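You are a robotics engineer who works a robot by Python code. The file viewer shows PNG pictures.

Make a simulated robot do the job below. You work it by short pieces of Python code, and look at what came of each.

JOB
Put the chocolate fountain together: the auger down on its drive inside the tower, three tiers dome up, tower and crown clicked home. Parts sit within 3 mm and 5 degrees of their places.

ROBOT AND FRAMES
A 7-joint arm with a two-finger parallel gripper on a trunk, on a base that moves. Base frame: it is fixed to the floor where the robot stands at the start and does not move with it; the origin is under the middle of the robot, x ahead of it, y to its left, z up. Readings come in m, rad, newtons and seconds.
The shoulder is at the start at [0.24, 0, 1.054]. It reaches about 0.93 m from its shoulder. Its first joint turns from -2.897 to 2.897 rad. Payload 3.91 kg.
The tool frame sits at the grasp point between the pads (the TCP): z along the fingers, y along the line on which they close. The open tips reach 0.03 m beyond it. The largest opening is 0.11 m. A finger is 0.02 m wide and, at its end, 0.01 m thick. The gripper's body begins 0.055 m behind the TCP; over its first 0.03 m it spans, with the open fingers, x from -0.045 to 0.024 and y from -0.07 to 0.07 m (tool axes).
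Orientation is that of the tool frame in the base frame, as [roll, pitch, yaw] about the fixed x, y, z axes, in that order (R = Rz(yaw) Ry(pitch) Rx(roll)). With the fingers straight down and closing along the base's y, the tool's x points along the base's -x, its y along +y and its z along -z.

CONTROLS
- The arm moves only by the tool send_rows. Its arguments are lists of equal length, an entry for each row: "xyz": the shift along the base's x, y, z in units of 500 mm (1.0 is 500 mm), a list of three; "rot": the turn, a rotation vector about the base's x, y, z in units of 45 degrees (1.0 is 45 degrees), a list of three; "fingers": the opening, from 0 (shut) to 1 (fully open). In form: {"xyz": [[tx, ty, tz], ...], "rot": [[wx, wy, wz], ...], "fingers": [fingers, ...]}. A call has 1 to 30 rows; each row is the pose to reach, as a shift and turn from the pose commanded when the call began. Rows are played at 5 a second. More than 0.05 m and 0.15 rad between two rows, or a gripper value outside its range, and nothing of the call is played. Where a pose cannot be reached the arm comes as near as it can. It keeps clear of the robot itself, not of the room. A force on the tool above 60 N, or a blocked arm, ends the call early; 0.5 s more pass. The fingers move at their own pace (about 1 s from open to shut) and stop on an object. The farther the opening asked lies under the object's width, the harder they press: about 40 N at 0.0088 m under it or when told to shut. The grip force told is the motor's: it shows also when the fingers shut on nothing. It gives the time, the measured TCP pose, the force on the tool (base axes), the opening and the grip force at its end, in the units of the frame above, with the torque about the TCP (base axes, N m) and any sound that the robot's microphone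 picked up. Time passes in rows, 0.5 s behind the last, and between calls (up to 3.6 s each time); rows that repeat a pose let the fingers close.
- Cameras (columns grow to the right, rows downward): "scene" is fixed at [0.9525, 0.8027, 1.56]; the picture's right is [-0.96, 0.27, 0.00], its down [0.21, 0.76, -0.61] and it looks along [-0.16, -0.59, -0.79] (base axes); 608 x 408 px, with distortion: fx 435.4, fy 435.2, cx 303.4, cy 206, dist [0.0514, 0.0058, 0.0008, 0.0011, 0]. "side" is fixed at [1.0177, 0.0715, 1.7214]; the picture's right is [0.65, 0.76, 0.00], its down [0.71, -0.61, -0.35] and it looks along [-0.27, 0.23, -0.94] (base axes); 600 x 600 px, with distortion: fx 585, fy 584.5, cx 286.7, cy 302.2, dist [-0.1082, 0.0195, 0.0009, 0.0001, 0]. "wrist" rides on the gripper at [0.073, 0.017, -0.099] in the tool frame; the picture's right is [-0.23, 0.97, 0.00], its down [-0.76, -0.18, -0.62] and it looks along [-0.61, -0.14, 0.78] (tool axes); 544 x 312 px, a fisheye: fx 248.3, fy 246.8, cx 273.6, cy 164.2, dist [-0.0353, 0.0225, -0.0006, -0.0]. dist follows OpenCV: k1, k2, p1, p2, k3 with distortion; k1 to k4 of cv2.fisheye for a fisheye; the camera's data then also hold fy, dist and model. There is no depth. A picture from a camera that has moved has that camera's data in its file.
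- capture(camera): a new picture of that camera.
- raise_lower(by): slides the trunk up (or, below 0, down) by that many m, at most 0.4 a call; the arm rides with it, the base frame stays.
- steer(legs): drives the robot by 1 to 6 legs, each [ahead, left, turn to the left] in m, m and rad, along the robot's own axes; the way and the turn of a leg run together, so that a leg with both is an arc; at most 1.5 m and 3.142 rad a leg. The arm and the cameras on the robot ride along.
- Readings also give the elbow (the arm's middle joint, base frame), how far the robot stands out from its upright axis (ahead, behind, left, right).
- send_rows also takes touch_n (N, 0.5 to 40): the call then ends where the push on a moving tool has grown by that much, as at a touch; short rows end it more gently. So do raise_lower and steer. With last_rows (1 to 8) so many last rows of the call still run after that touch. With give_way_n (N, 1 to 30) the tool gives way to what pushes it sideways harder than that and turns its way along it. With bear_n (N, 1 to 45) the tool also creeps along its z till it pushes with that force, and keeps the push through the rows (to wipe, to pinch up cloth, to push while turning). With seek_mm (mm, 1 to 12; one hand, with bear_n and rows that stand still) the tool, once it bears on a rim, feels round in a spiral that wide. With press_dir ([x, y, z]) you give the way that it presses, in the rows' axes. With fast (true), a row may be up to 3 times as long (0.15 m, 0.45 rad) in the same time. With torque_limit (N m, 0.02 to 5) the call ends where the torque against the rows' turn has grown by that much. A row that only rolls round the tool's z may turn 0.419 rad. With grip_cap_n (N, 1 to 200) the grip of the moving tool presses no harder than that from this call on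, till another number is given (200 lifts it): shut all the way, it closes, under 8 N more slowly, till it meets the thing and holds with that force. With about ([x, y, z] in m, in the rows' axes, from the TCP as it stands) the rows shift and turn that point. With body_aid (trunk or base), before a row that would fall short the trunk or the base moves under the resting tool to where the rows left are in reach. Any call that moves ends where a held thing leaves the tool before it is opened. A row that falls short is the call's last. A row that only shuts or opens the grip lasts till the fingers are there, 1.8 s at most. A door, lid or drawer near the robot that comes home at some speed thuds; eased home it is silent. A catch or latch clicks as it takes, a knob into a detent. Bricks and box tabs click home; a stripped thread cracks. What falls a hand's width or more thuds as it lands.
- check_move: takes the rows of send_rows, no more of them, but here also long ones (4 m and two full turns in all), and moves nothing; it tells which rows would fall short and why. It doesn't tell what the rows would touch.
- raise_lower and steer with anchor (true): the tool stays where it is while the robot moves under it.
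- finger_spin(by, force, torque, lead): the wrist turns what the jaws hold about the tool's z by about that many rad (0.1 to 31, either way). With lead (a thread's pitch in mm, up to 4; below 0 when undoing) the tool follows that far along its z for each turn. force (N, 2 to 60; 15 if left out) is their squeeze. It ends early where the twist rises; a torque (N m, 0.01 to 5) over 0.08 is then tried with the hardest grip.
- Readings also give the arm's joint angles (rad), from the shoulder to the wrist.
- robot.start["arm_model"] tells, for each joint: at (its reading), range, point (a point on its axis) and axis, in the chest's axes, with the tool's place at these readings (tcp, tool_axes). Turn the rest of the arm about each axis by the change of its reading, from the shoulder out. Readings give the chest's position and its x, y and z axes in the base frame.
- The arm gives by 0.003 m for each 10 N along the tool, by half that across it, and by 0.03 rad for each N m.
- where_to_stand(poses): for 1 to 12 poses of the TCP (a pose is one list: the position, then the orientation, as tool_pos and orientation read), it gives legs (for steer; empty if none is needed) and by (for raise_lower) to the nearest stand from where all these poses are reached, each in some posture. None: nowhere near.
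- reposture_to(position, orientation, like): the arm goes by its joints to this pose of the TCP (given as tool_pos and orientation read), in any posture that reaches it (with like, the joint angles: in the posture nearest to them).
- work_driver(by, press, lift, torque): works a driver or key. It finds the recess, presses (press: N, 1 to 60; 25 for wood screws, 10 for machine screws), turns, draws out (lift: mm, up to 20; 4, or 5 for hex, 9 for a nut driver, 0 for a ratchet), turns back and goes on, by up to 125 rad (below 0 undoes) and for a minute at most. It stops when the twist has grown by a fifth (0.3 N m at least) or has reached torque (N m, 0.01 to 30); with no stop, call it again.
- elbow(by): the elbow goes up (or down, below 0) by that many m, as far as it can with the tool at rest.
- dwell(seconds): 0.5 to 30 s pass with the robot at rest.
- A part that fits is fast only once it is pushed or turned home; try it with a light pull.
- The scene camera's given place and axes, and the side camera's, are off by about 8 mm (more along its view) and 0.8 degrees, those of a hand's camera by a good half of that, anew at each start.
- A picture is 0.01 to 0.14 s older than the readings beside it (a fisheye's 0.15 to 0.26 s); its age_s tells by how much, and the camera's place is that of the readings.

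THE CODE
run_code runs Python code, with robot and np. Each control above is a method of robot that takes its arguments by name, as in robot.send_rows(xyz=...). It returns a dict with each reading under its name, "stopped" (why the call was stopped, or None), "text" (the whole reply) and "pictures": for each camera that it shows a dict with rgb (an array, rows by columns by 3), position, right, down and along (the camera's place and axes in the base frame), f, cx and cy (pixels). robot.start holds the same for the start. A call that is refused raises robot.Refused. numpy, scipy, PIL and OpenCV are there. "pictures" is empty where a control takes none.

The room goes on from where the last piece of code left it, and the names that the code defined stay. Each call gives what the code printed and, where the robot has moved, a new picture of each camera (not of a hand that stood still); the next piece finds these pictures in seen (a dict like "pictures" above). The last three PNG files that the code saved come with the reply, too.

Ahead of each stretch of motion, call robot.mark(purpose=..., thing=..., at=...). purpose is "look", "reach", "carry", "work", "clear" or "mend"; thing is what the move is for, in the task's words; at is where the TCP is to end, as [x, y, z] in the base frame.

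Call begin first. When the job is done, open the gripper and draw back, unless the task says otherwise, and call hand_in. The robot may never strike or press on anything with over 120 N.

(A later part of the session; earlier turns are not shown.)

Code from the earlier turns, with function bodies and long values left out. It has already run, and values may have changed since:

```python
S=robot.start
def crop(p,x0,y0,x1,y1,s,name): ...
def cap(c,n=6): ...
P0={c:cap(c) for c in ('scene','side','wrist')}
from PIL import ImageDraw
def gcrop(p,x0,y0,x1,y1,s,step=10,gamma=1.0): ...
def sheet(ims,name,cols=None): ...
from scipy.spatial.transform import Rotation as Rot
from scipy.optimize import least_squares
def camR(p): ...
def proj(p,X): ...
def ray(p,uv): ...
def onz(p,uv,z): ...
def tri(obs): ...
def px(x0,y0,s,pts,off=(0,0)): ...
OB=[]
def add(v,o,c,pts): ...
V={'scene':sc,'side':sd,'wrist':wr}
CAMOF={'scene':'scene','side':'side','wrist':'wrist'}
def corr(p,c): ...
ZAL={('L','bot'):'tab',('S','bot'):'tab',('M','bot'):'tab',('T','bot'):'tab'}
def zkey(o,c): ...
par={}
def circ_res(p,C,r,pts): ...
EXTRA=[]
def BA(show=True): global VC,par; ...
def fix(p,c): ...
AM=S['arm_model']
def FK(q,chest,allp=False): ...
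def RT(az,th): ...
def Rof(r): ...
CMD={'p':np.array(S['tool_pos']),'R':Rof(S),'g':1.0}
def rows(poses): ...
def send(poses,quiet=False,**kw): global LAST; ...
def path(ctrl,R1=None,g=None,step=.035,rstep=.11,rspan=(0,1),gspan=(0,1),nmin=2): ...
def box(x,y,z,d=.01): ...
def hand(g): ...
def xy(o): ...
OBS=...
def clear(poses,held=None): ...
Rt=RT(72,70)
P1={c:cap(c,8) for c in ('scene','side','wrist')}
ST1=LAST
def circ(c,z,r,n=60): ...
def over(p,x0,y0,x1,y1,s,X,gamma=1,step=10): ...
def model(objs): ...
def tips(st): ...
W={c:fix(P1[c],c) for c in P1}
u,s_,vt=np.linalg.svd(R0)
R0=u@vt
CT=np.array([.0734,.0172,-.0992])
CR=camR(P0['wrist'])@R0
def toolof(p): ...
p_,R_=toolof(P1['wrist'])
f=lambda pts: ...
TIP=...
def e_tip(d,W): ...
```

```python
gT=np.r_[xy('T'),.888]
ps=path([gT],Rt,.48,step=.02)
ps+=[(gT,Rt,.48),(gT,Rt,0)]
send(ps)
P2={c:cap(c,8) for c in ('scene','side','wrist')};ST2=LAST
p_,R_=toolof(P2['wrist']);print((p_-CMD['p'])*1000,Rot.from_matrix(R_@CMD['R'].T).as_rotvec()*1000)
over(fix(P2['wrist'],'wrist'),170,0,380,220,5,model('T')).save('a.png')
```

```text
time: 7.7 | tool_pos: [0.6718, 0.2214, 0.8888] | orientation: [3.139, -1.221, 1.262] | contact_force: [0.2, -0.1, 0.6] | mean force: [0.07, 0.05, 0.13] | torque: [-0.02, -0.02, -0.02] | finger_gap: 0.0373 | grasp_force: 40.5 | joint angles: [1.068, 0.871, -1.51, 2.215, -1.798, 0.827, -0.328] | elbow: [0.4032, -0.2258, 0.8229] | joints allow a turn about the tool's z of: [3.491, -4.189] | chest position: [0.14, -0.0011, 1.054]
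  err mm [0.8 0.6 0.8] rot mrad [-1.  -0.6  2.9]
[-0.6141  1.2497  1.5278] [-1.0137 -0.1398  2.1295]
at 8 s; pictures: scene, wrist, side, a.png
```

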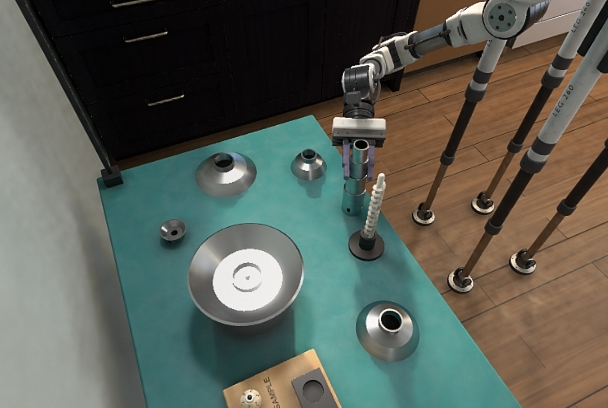

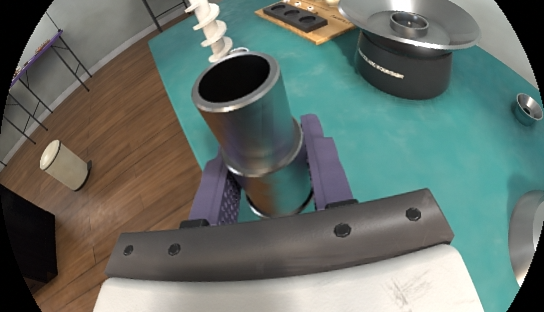

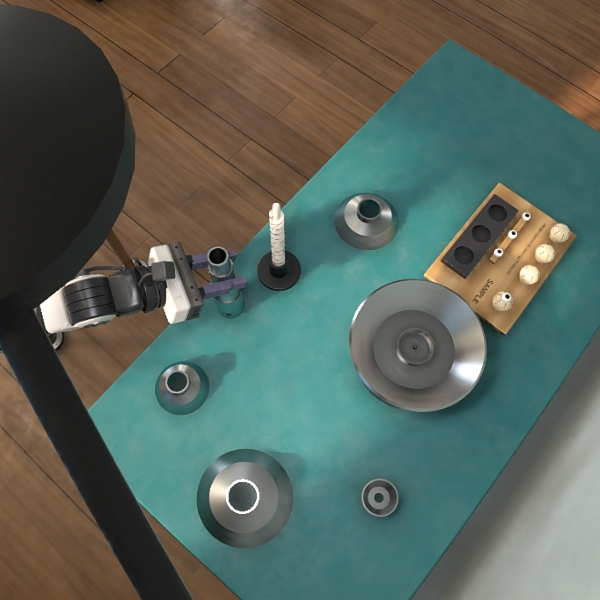

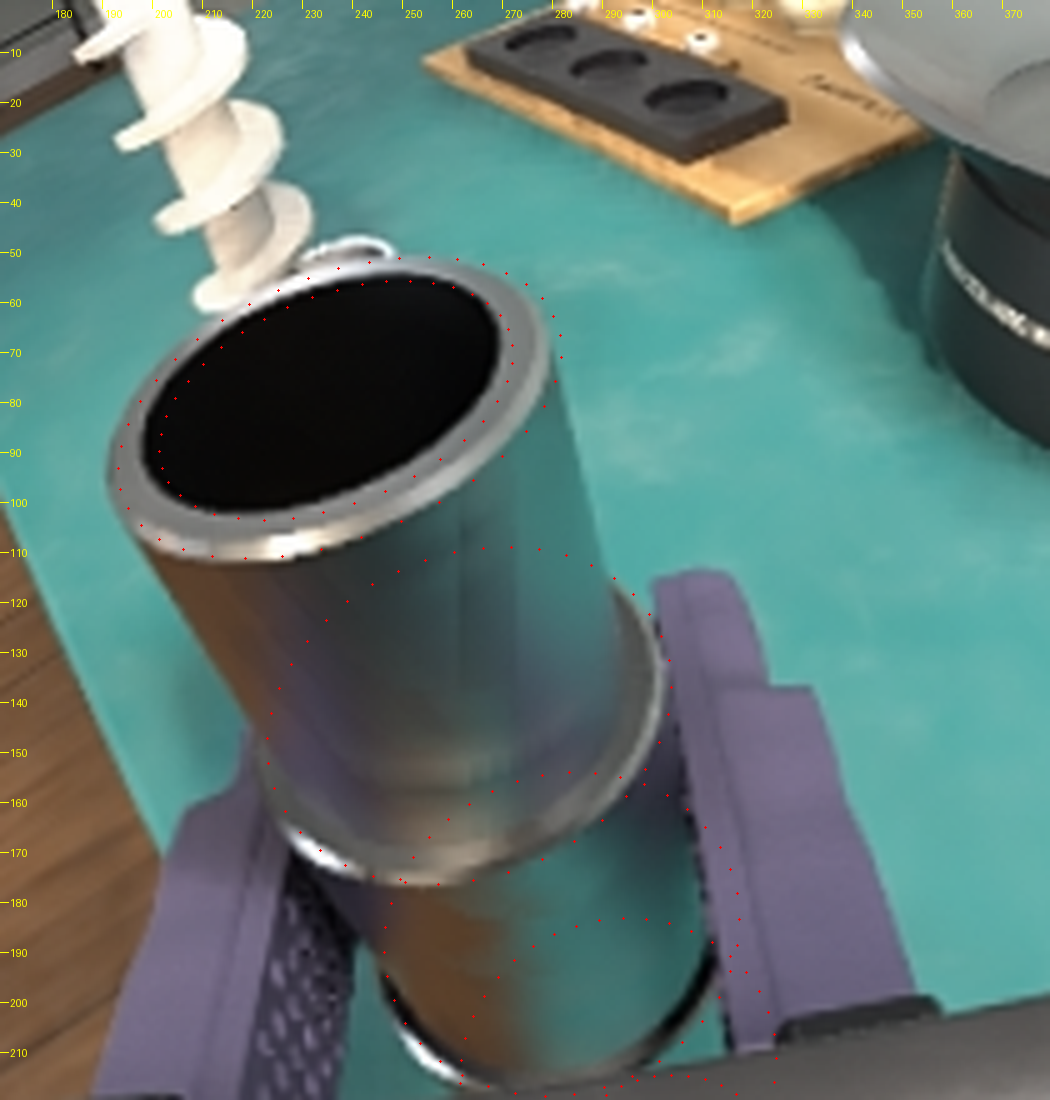

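```python
OBS.pop('T')
def cyl(c,r,z0,z1):
    X=np.concatenate([circ(c,z,r,16) for z in np.linspace(z0,z1,8)]);return (X-CMD['p'])@CMD['R']
held=cyl(xy('T'),.025,.7405,.949)
Rb=RT(38,70);B=xy('B');tgt=np.r_[B,.989]
ps=path([gT+[0,0,.06],gT+[.03,-.005,.17],np.r_[B,1.07],tgt],Rb,rspan=(.1,.9),step=.03)
clear(ps,held)
robot.mark(purpose='carry',thing='tower',at=[*B,.966]);send(ps)
P3={c:cap(c,8) for c in ('scene','side','wrist')};ST3=LAST
def shifted(o,c,dz): X=model(o);return X+np.r_[np.array(c)-xy(o),dz]
X=np.r_[shifted('T',B,.989-.888),model('B')]
sheet([over(fix(P3['scene'],'scene'),205,170,285,300,8,X),over(fix(P3['side'],'side'),385,290,485,375,9,X)],'a.png')
```

```text
21 rows; clearance {'A': 0.055, 'B': -0.009, 'S': 0.082, 'M': 0.2, 'L': 0.185, 'C': 0.193, 'tab': 0.004} every row is in reach
time: 12.3 | tool_pos: [0.9487, 0.3864, 0.9892] | orientation: [-3.141, -1.223, 0.656] | contact_force: [1.0, -0.1, -2.0] | torque: [0.02, -0.02, -0.01] | finger_gap: 0.0373 | grasp_force: 39.8 | joint angles: [0.129, 1.279, -1.141, 1.29, -2.512, 0.752, 0.532] | elbow: [0.5933, -0.0124, 0.9647] | joints allow a turn about the tool's z of: [3.142, -5.061] | chest position: [0.1401, -0.001, 1.0539]
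  err mm [0.7 1.2 0.2] rot mrad [ 0.9 -0.9 -6.7]
at 12 s; pictures: scene, wrist, side, a.png
```

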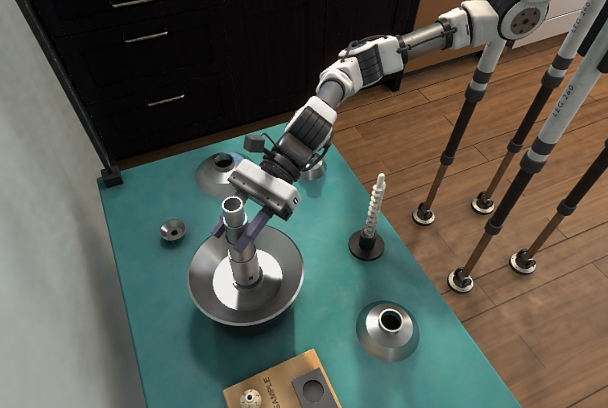

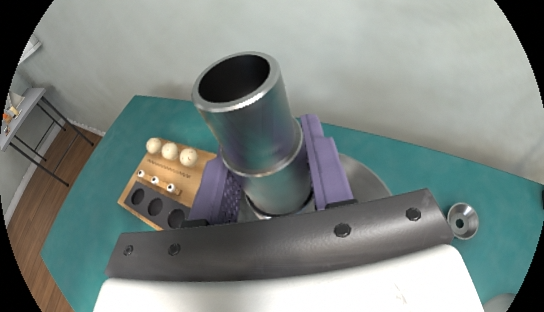

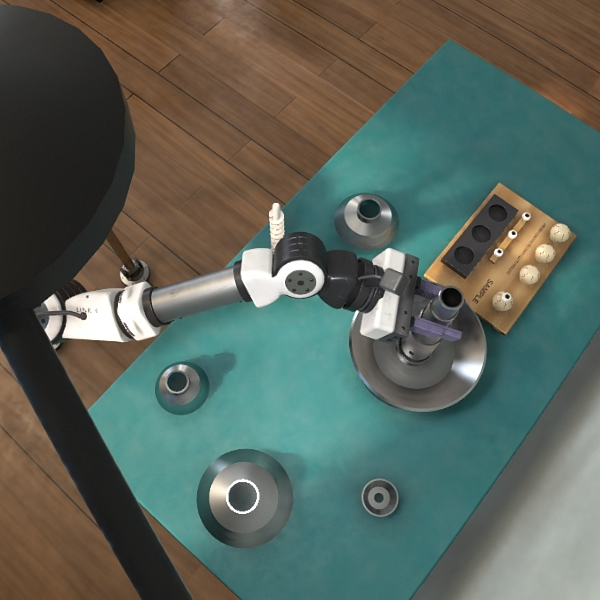

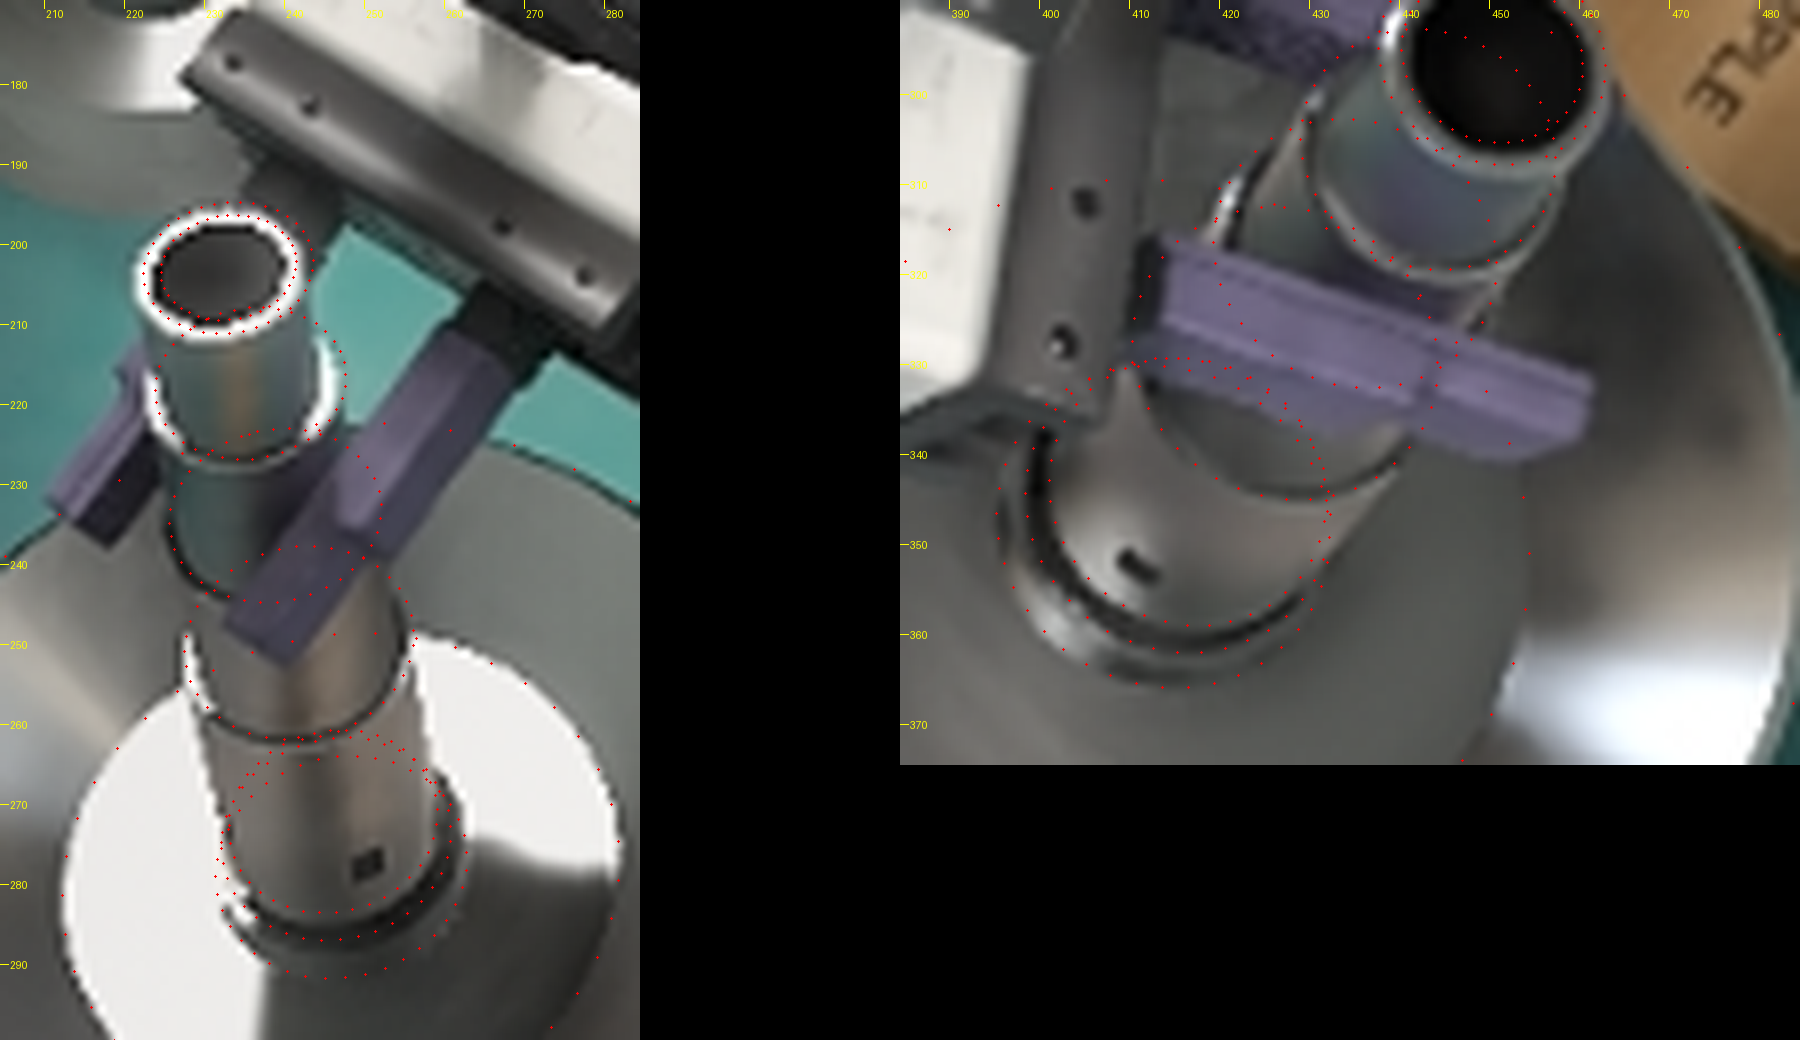

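```python
def fitpose(obs,c0,zref,tiltsd=.02):
    # obs: (cam, dz along axis from ref, r, pts); returns ref point and tilt
    def res(x):
        Rm=Rot.from_rotvec([x[3],x[4],0]).as_matrix();o=[]
        for p,dz,r,pts in obs:
            q=dict(p);q['position']=Rm.T@(np.asarray(p['position'])-x[:3]);q['right'],q['down'],q['along']=camR(p)@Rm
            o.append(circ_res(q,(0,0,dz),r,np.array(pts))/.35)
        return np.concatenate(o+[x[3:]/tiltsd])
    s=least_squares(res,[*c0,zref,0,0],x_scale=.01,loss='soft_l1',f_scale=2)
    print('fit',(s.x*1000).round(1),'sd',(np.sqrt(np.diag(np.linalg.inv(s.jac.T@s.jac)))*1000).round(1),'rms',np.sqrt(np.mean(s.fun**2)).round(2));return s.x
Cs,Cd=VC['scene'],VC['side']
hT=lambda c:(par[zkey('T',c)]-par['tab'],par['rT_'+c])
f=lambda pts:px(205,170,8,pts);g=lambda pts:px(385,290,9,pts,(900,0))
obs=[(Cs,*hT('in'),f([(151,277),(225,222),(289,265),(210,326)])),(Cs,*hT('out'),f([(134,277),(228,207),(305,265),(210,340)])),
(Cs,*hT('s3'),f([(143,390),(235,465),(341,385)])),(Cs,*hT('s2'),f([(165,525),(210,598)])),(Cs,*hT('s1'),f([(182,650),(285,746),(411,650)])),(Cs,*hT('bot'),f([(245,890),(325,923),(400,895),(434,830)])),
(Cd,*hT('in'),g([(1410,60),(1505,156),(1592,70)])),(Cd,*hT('out'),g([(1391,60),(1505,176),(1613,70)])),(Cd,*hT('s3'),g([(1307,165),(1440,283),(1566,190)])),(Cd,*hT('s1'),g([(1140,395),(1200,470),(1310,501),(1400,470)])),(Cd,*hT('bot'),g([(1050,490),(1090,590),(1190,630),(1295,590)]))]
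x=fitpose(obs,B,.84);print(B, 'top',x[:3]+Rot.from_rotvec([x[3],x[4],0]).apply([0,0,.209]))
p_,R_=toolof(P3['wrist']);print((p_-CMD['p'])*1000,Rot.from_matrix(R_@CMD['R'].T).as_rotvec()*1000)
print(np.abs(P3['wrist']['rgb'][60:100,200:260].astype(int)-P2['wrist']['rgb'][60:100,200:260]).mean())
```

```text
fit [948.7 385.6 838.9   1.4   6.5] sd [0.3 0.3 0.3 2.1 1.7] rms 0.89
[0.948  0.3852] top [0.95   0.3853 1.0479]
[1.0487 2.553  0.4993] [-2.1929 -0.5164 -4.6855]
13.99625
at 12 s; pictures: none, as the robot has not moved
```

```python
Rb2=Rot.from_rotvec([0,-.004,0]).as_matrix()@Rb
c=B+[-.0012,-.0004]
ps=[(np.r_[c,z],Rb2,0) for z in np.linspace(.986,.965,8)]
r=send(ps,touch_n=8)
```

```text
time: 14.3 | tool_pos: [0.948, 0.3863, 0.9696] | orientation: [3.125, -1.223, 0.675] | contact_force: [1.5, 1.3, 2.9] | torque: [-0.07, -0.02, -0.13] | finger_gap: 0.0373 | grasp_force: 39.7 | joint angles: [0.14, 1.257, -1.173, 1.297, -2.543, 0.724, 0.557] | elbow: [0.587, -0.0184, 0.9555] | joints allow a turn about the tool's z of: [3.142, -5.061] | chest position: [0.14, -0.0009, 1.054] | heard: snap
  err mm [1.2 1.5 4.6] rot mrad [-3.6 -0.5 -3.8]
at 14 s; pictures: scene, wrist, side
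```

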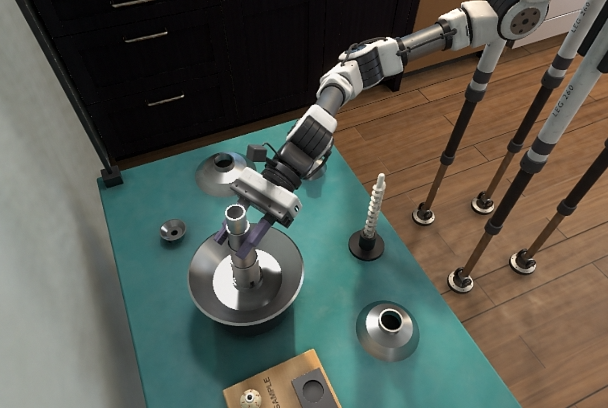

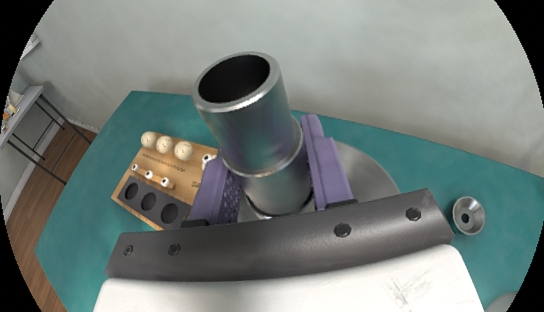

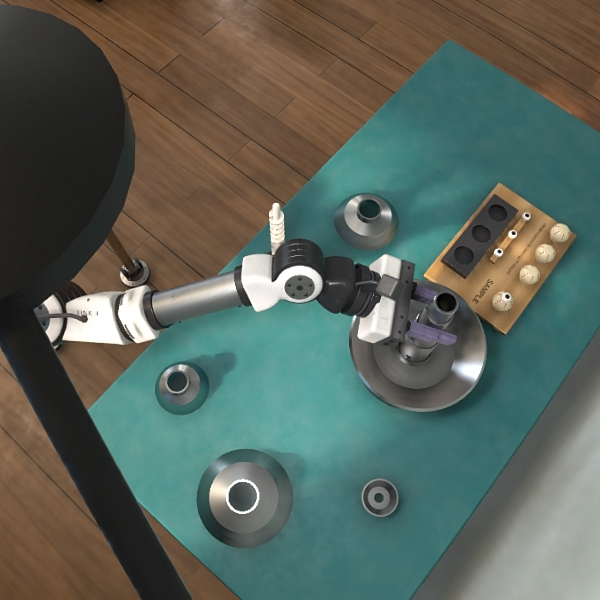

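```python
print(r['stopped'],CMD['p']);print(r['text'])
```

```text
None [0.9468 0.3848 0.965 ]
time: 14.3
tool_pos: [0.948, 0.3863, 0.9696]
orientation: [3.125, -1.223, 0.675]
contact_force: [1.5, 1.3, 2.9]
torque: [-0.07, -0.02, -0.13]
finger_gap: 0.0373
grasp_force: 39.7
joint angles: [0.14, 1.257, -1.173, 1.297, -2.543, 0.724, 0.557]
elbow: [0.587, -0.0184, 0.9555]
joints allow a turn about the tool's z of: [3.142, -5.061]
trunk travel left (down, up): [-0.569, 0.114]
robot x, y, heading: [0.0002, 0.0008, 0.004]
stands out: [0.99, 0.34, 0.428, 0.34]
chest position: [0.14, -0.0009, 1.054]
chest axes: [[1.0, 0.0001, 0.0], [-0.0001, 1.0, -0.0002], [0.0, 0.0002, 1.0]]
heard: snap
at 14 s; pictures: none, as the robot has not moved
```

```python
robot.mark(purpose='work',thing='tower',at=[*B,.968])
r=send([(np.r_[c,z],Rb2,0) for z in (.9635,.962)],touch_n=12)
r=send([(np.r_[c,z],Rb2,0) for z in (.966,.969,.971,.973)])
```

```text
time: 14.9 | tool_pos: [0.948, 0.3862, 0.9696] | orientation: [3.125, -1.225, 0.675] | contact_force: [3.5, 4.0, 7.8] | torque: [-0.22, 0.09, -0.09] | finger_gap: 0.0373 | grasp_force: 39.5 | joint angles: [0.14, 1.257, -1.173, 1.295, -2.543, 0.723, 0.557] | elbow: [0.587, -0.0184, 0.9555] | joints allow a turn about the tool's z of: [3.142, -5.061] | chest position: [0.1396, -0.0011, 1.054]
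  err mm [1.2 1.4 7.6] rot mrad [-2.4 -2.1 -3.8]
time: 16.3 | tool_pos: [0.9467, 0.3848, 0.9726] | orientation: [-3.14, -1.223, 0.657] | contact_force: [1.3, 0.2, -2.0] | torque: [0.03, -0.08, -0.03] | finger_gap: 0.0373 | grasp_force: 39.8 | joint angles: [0.141, 1.262, -1.168, 1.302, -2.536, 0.733, 0.559] | elbow: [0.5887, -0.0168, 0.9569] | joints allow a turn about the tool's z of: [3.142, -5.061] | chest position: [0.1404, -0.001, 1.0539] | heard: pop
  err mm [-0.1 -0.  -0.4] rot mrad [ 1.2  3.3 -4.7]
at 16 s; pictures: scene, wrist, side
```

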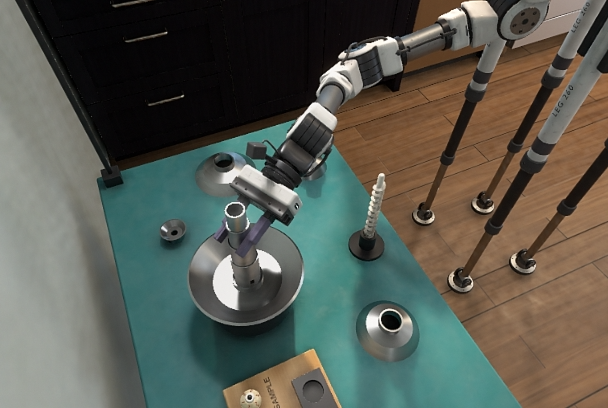

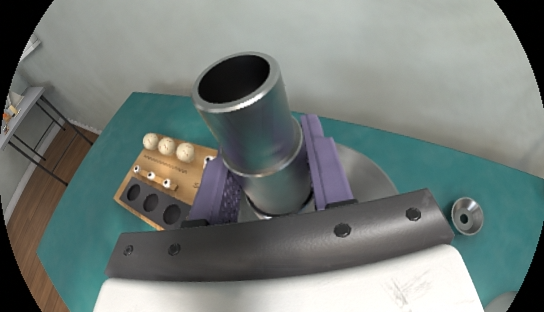

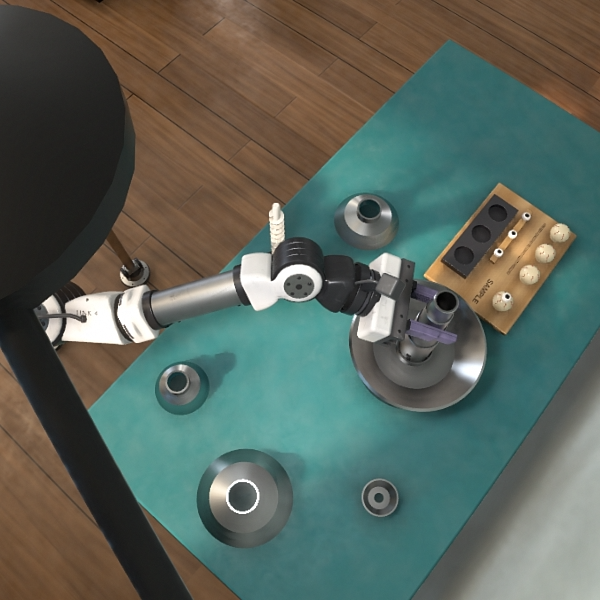

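```python
def brief(r):
    h=[l for l in r['text'].split('\n') if l.startswith('heard')]
    print('t',r['time'],'cmd',(CMD['p']*1000).round(1),'pos',(np.array(r['tool_pos'])*1000).round(1),'F',r.get('mean force',r['contact_force']),'T',r['torque'],'gap',r['finger_gap'],r['stopped'],h)
robot.mark(purpose='mend',thing='tower',at=[*B,.9696])
c=B+[-.0007,0]
r=send([(np.r_[c,z],Rb2,0) for z in (.978,.984,.987,.984,.979,.975,.973)],quiet=True);brief(r)
for z in (.970,.967,.964,.959,.954):
    r=send([(np.r_[c,z],Rb2,0)],quiet=True);brief(r)
    if r['contact_force'][2]>22: break
```

```text
t 18.0 cmd [947.3 385.2 973. ] pos [947.8 385.6 974.5] F [0.7, -0.2, -2.0] T [-0.01, -0.04, -0.04] gap 0.0373 None []
t 18.6 cmd [947.3 385.2 970. ] pos [946.7 385.1 970.6] F [0.9, -0.2, -2.5] T [0.04, -0.12, 0.03] gap 0.0373 None []
t 18.9 cmd [947.3 385.2 967. ] pos [946.9 386.  971.2] F [0.1, -0.1, 0.3] T [-0.03, -0.03, 0.0] gap 0.0373 None []
t 19.4 cmd [947.3 385.2 964. ] pos [947.7 386.4 969.5] F [4.0, 3.4, 4.9] T [-0.2, -0.01, -0.06] gap 0.0373 None ['heard: snap']
t 19.8 cmd [947.3 385.2 959. ] pos [947.6 386.3 969.5] F [5.4, 4.7, 13.7] T [-0.2, 0.15, -0.05] gap 0.0373 None []
t 20.4 cmd [947.3 385.2 954. ] pos [947.6 386.3 969.5] F [5.3, 5.0, 22.1] T [-0.21, 0.19, -0.11] gap 0.0373 None []
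at 20 s; pictures: scene, wrist, side
```

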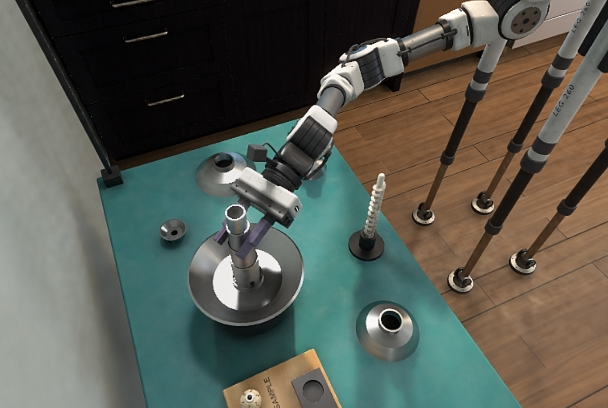

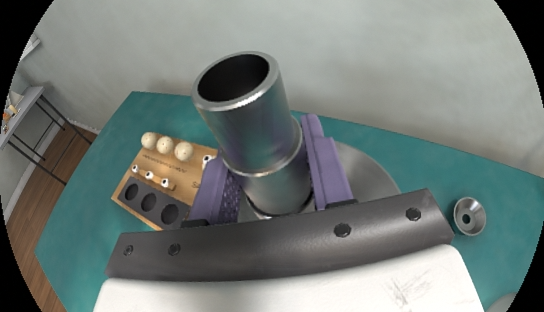

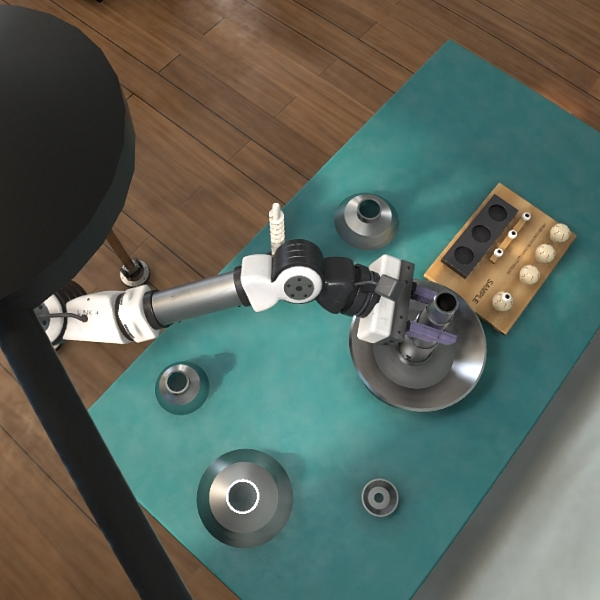

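```python
robot.mark(purpose='work',thing='tower',at=[*B,.9696])
c=np.array([.9480,.3859])
r=send([(np.r_[c,z],Rb2,0) for z in (.961,.9665)],quiet=True);brief(r)
fz=r['contact_force'][2]
z=min(.9665+(fz+4)/1700,.9698)
r=send([(np.r_[c,z],Rb2,0)],quiet=True);brief(r)
```

```text
t 21.0 cmd [948.  385.9 966.5] pos [947.7 386.4 969.5] F [-1.1, -0.3, 2.6] T [0.19, -0.29, -0.13] gap 0.0373 None []
t 21.5 cmd [948.  385.9 969.8] pos [947.8 387.2 969.1] F [-2.7, 0.2, -3.8] T [0.13, -0.23, 0.02] gap 0.0373 None []
at 22 s; pictures: scene, wrist, side
```

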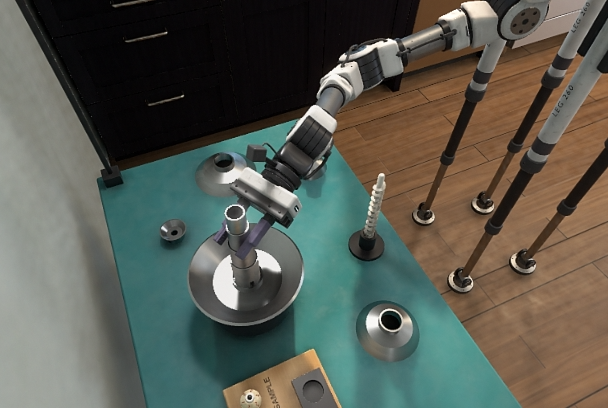

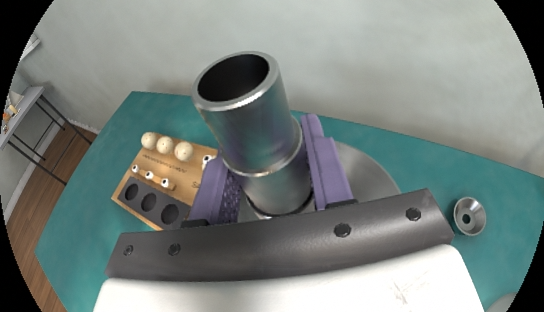

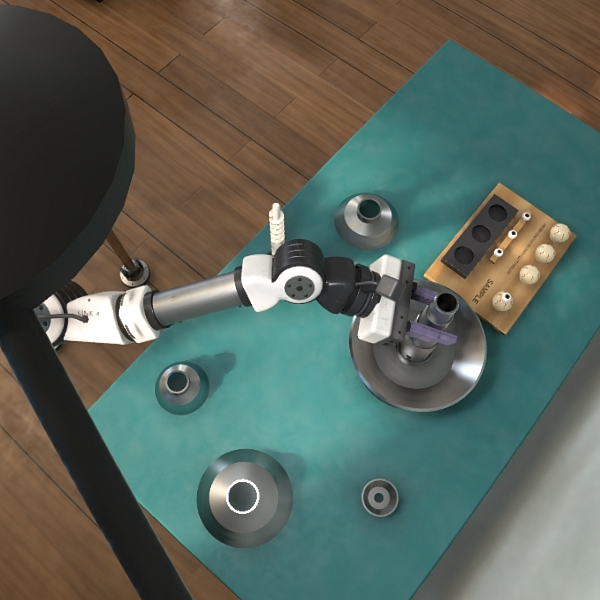

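```python
OBS['T']=(B,.0187,1.029)
robot.mark(purpose='clear',thing='tower',at=(CMD['p']-.07*CMD['R'][:,2]).tolist())
r=send([(np.r_[c,.969],Rb2,.52)],quiet=True);brief(r)
Ra=RT(68,80);gA=np.r_[xy('A'),.970]-.016*Ra[:,2];pre=gA-.045*Ra[:,2]
p0=CMD['p']
ps=path([p0-.13*Rb2[:,2],pre-.07*Ra[:,2]+[.01,0,.015],pre],Ra,.33,rspan=(.15,.9),gspan=(.4,.9))
if clear(ps)>.005 and r['finger_gap']>.05:
    robot.mark(purpose='reach',thing='auger',at=gA.tolist());send(ps)
P4={c:cap(c,8) for c in ('scene','side','wrist')};ST4=LAST;CM4=dict(CMD)
X=np.concatenate([circ(xy('A'),z,.0055,16) for z in (.975,.965,.955,.945)]+[model('A')])
over(fix(P4['wrist'],'wrist'),190,70,350,220,7,X).save('a.png')
X=np.r_[shifted('T',B,.0805)]
sheet([over(fix(P4['scene'],'scene'),215,195,275,300,10,X),over(fix(P4['side'],'side'),385,280,475,375,10,X)],'b.png')
```

```text
t 22.3 cmd [948.  385.9 969. ] pos [948.1 386.2 970.8] F [-0.4, -0.2, 0.1] T [-0.01, -0.01, 0.0] gap 0.0574 None []
14 rows; clearance {'A': 0.022, 'B': 0.096, 'S': 0.165, 'M': 0.201, 'L': 0.221, 'C': 0.23, 'tab': 0.201, 'T': 0.009} every row is in reach
time: 25.5 | tool_pos: [0.6537, 0.2735, 0.9812] | orientation: [-3.118, -1.396, 1.16] | contact_force: [0.6, 0.4, -0.1] | torque: [-0.01, 0.03, -0.01] | finger_gap: 0.0366 | grasp_force: 0.0 | joint angles: [0.902, 0.997, -1.431, 2.327, -2.112, 0.658, 0.166] | elbow: [0.4576, -0.2156, 0.8653] | joints allow a turn about the tool's z of: [3.316, -4.189] | chest position: [0.1399, 0.0011, 1.0551]
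  err mm [ 1.3 -0.3  0.6] rot mrad [ 1.3  3.9 -3.6]
at 25 s; pictures: scene, wrist, side, a.png, b.png
```

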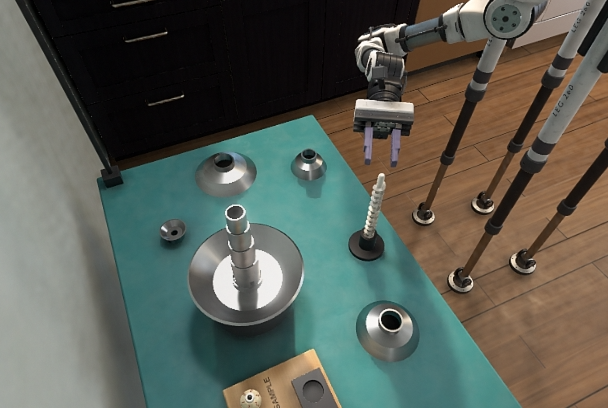

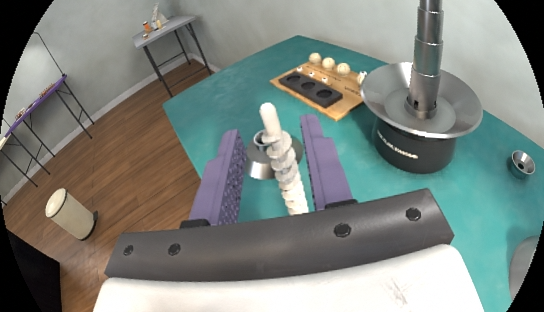

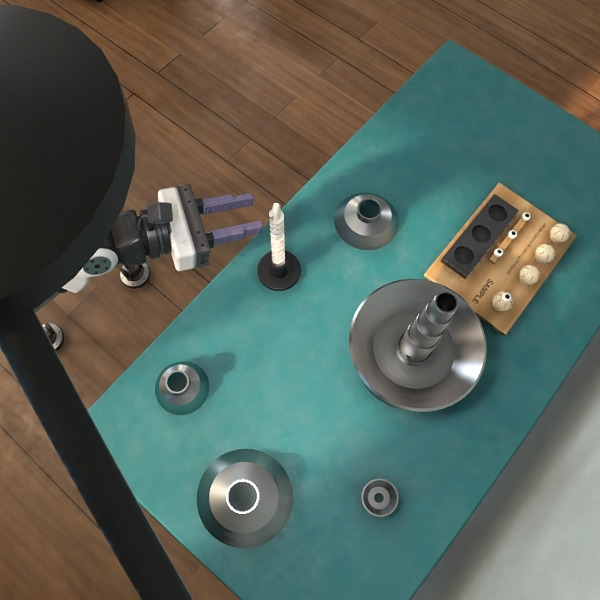

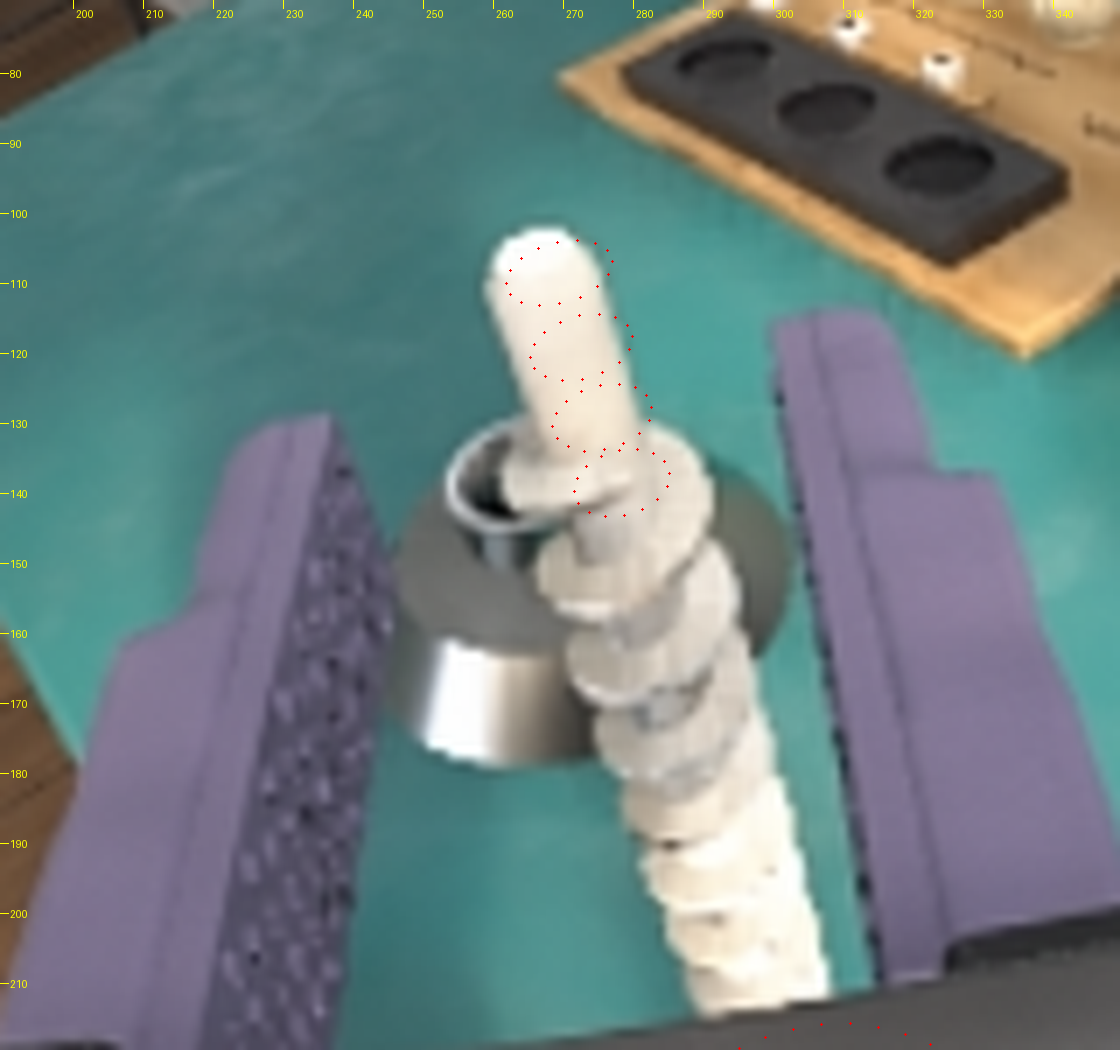

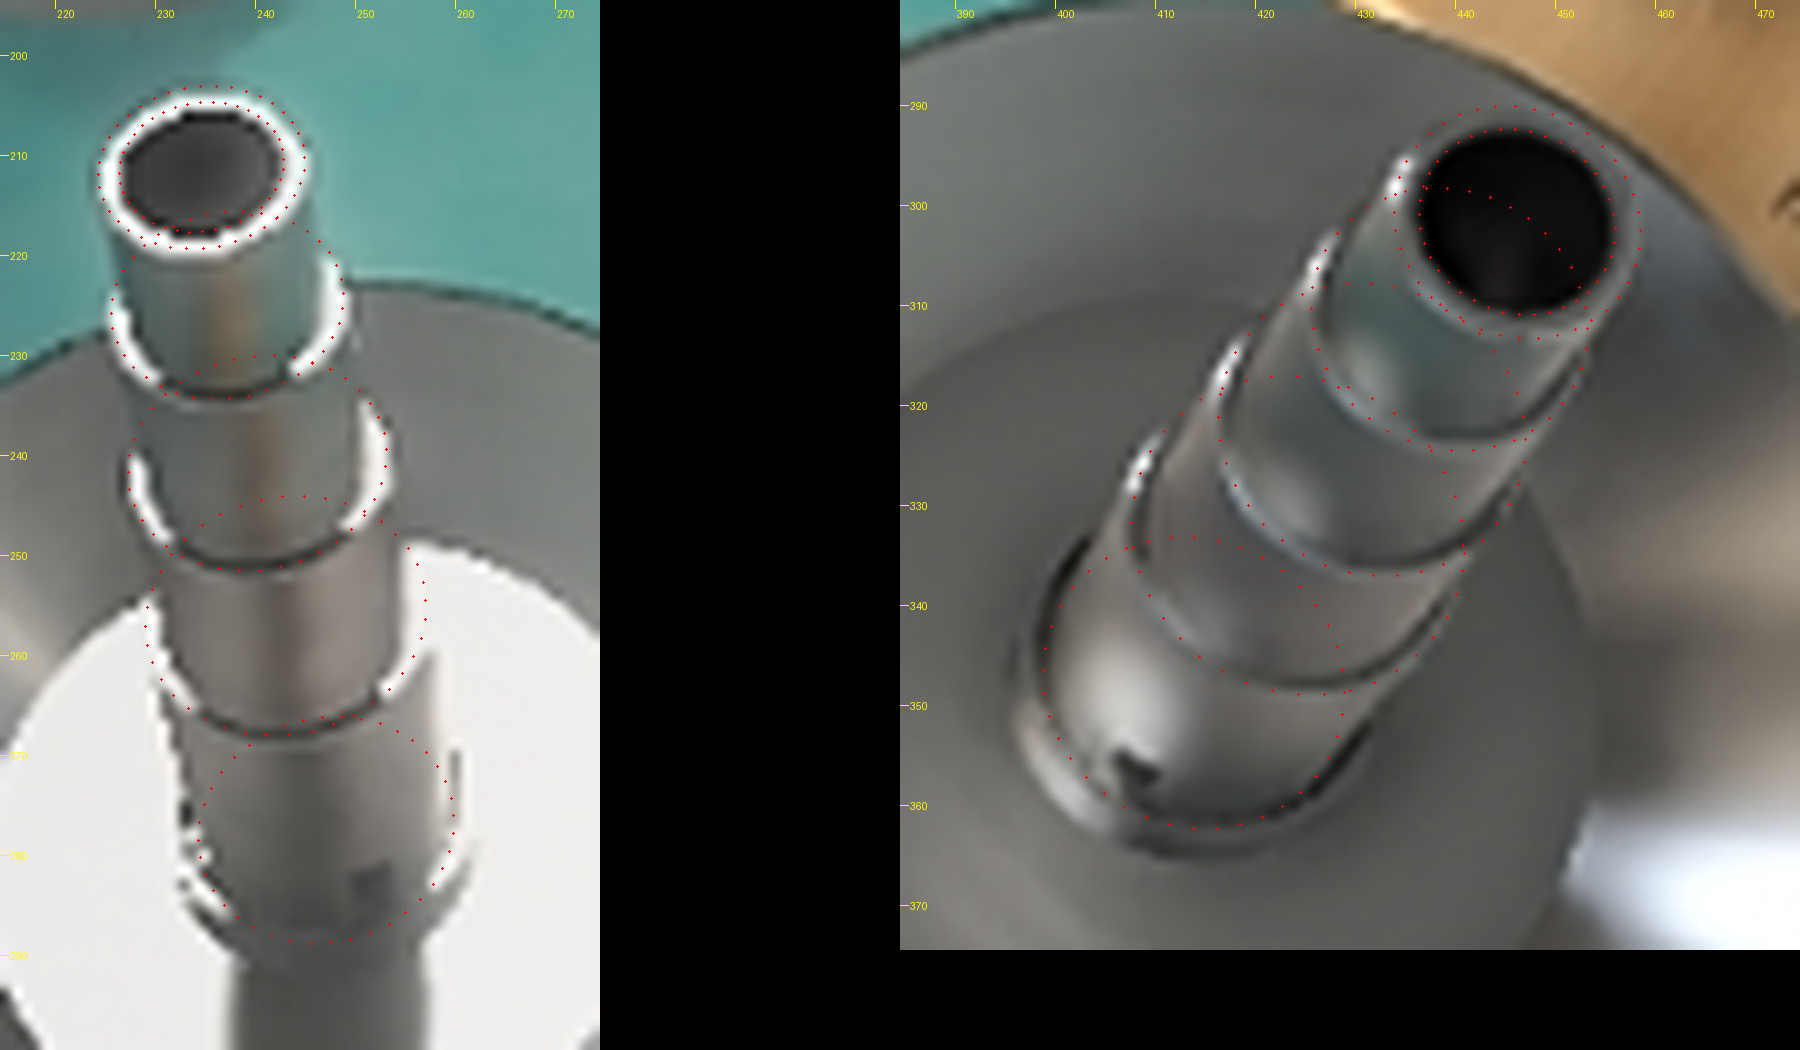

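```python
def camat(p,R,pic):
    q=dict(pic);q['position']=p+R@CT;q['right'],q['down'],q['along']=CR@R.T;return fix(q,'wrist')
def best(pic,st,cm):
    p1,R1=toolof(pic);p=(p1+np.array(st['tool_pos'])+cm['p'])/3
    R=Rot.from_matrix([R1,Rof(st),R1,Rof(st),cm['R']]).mean().as_matrix();return p,R
for nm,cam in(('cmd',camat(CMD['p'],CMD['R'],P4['wrist'])),('best',camat(*best(P4['wrist'],ST4,CM4),P4['wrist']))):
    print(nm,tri([(cam,(267.2,107)),(Cs,(381,174.3)),(Cd,(275.4,204.6)),(VC['wrist'],(354,195))]))
f=lambda pts:px(215,195,10,pts);g=lambda pts:px(385,280,10,pts,(900,0))
obs=[(Cs,*hT('in'),f([(119,178),(210,108),(285,165),(190,240)])),(Cs,*hT('out'),f([(98,178),(210,92),(308,165),(190,258)])),
(Cs,*hT('s3'),f([(109,320),(225,404),(346,300)])),(Cs,*hT('s2'),f([(127,480),(250,576),(392,465)])),(Cs,*hT('s1'),f([(142,625),(275,743),(420,668)])),
(Cd,*hT('in'),g([(1415,215),(1505,129),(1615,225),(1522,317)])),(Cd,*hT('s3'),g([(1311,315),(1465,448)])),(Cd,*hT('s2'),g([(1215,425),(1390,574)])),(Cd,*hT('s1'),g([(1128,530),(1310,694)]))]
xT=fitpose(obs,B,.82);TOP=xT[:3]+Rot.from_rotvec([xT[3],xT[4],0]).apply([0,0,.209]);print(TOP)
```

```text
cmd (array([0.6745, 0.3296, 0.9756]), [array([ 2.1, -1. ]), array([0.9, 0.2]), array([-0.2,  0. ]), array([-0.2, -0.1])])
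best (array([0.6748, 0.3296, 0.9758]), [array([ 1.4, -0.4]), array([0.7, 0.1]), array([-0. ,  0.1]), array([-0.2,  0.1])])
fit [947.4 385.6 818.5   0.3   2.6] sd [0.6 0.7 0.3 3.8 3.4] rms 0.77
[0.948  0.3856 1.0275]
at 25 s; pictures: none, as the robot has not moved
```

```python
A=np.array([.6740,.3298]);gA=np.r_[A,.970]-.016*Ra[:,2]
ps=path([gA],Ra,.22,step=.018);ps+=[(gA,Ra,0)]
r=send(ps)
P5={c:cap(c,6) for c in ('scene','side','wrist')}
X=np.concatenate([circ(A,z,.0055,16) for z in (.976,.965,.955,.945)])
over(camat(CMD['p'],CMD['R'],P5['wrist']),210,80,330,220,7,X).save('a.png')
if .008<r['finger_gap']<.014:
    robot.mark(purpose='carry',thing='auger',at=(np.r_[TOP[:2],1.045]-.016*RT(45,80)[:,2]).tolist())
    r=send(path([gA+[0,0,.06]],step=.018))
```

```text
time: 27.3 | tool_pos: [0.6691, 0.3155, 0.9731] | orientation: [-3.118, -1.396, 1.162] | contact_force: [-0.9, 0.3, 0.4] | torque: [0.01, -0.01, 0.02] | finger_gap: 0.0098 | grasp_force: 40.1 | joint angles: [0.752, 0.97, -1.396, 2.236, -2.211, 0.668, 0.209] | elbow: [0.4855, -0.1793, 0.858] | joints allow a turn about the tool's z of: [3.316, -4.189] | chest position: [0.1399, 0.0011, 1.055]
  err mm [1.  0.3 0.3] rot mrad [ 1.3  3.9 -1.6]
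time: 28.8 | tool_pos: [0.6676, 0.3152, 1.0321] | orientation: [-3.116, -1.396, 1.158] | contact_force: [-0.3, 0.0, -0.6] | torque: [-0.02, 0.03, -0.01] | finger_gap: 0.0098 | grasp_force: 40.3 | joint angles: [0.681, 1.079, -1.257, 2.246, -2.15, 0.744, 0.307] | elbow: [0.508, -0.1788, 0.8963] | joints allow a turn about the tool's z of: [3.142, -4.363] | chest position: [0.1399, 0.0011, 1.0546]
  err mm [-0.5  0.  -0.7] rot mrad [ 1.5  4.2 -3.6]
at 29 s; pictures: scene, wrist, side, a.png
```

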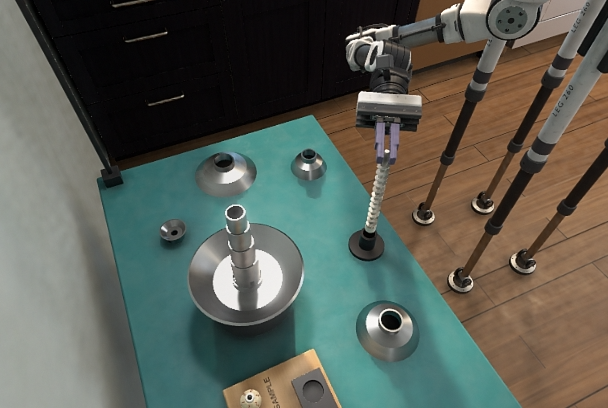

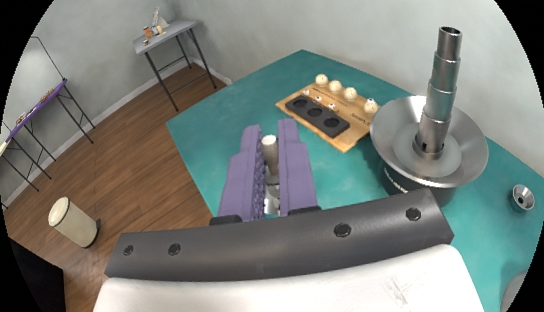

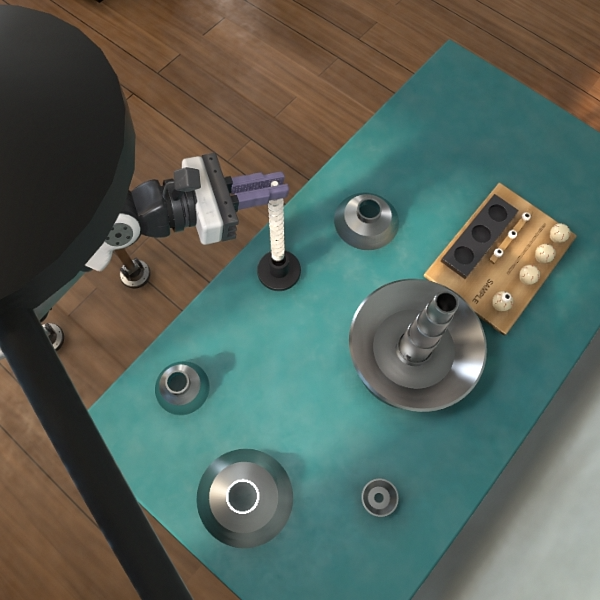

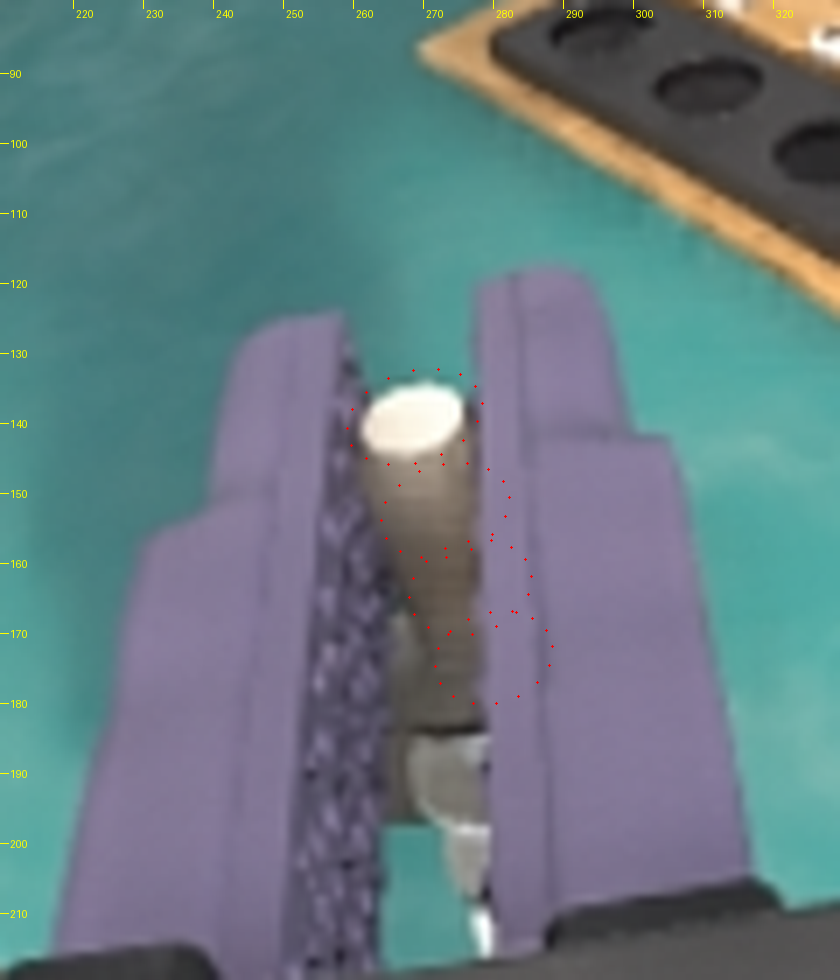

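```python
P6={c:cap(c,6) for c in ('scene','side','wrist')}
X=np.concatenate([circ(A,z,.0105,16) for z in (.8053,)]+[circ(A,1.036,.005,10)]+[circ(A,.775,.0175,16)])
sheet([over(fix(P6['scene'],'scene'),345,140,405,265,10,X,gamma=.7),over(fix(P6['side'],'side'),250,170,310,295,10,X,gamma=.7)],'a.png')
```

```text
at 29 s; pictures: a.png
```

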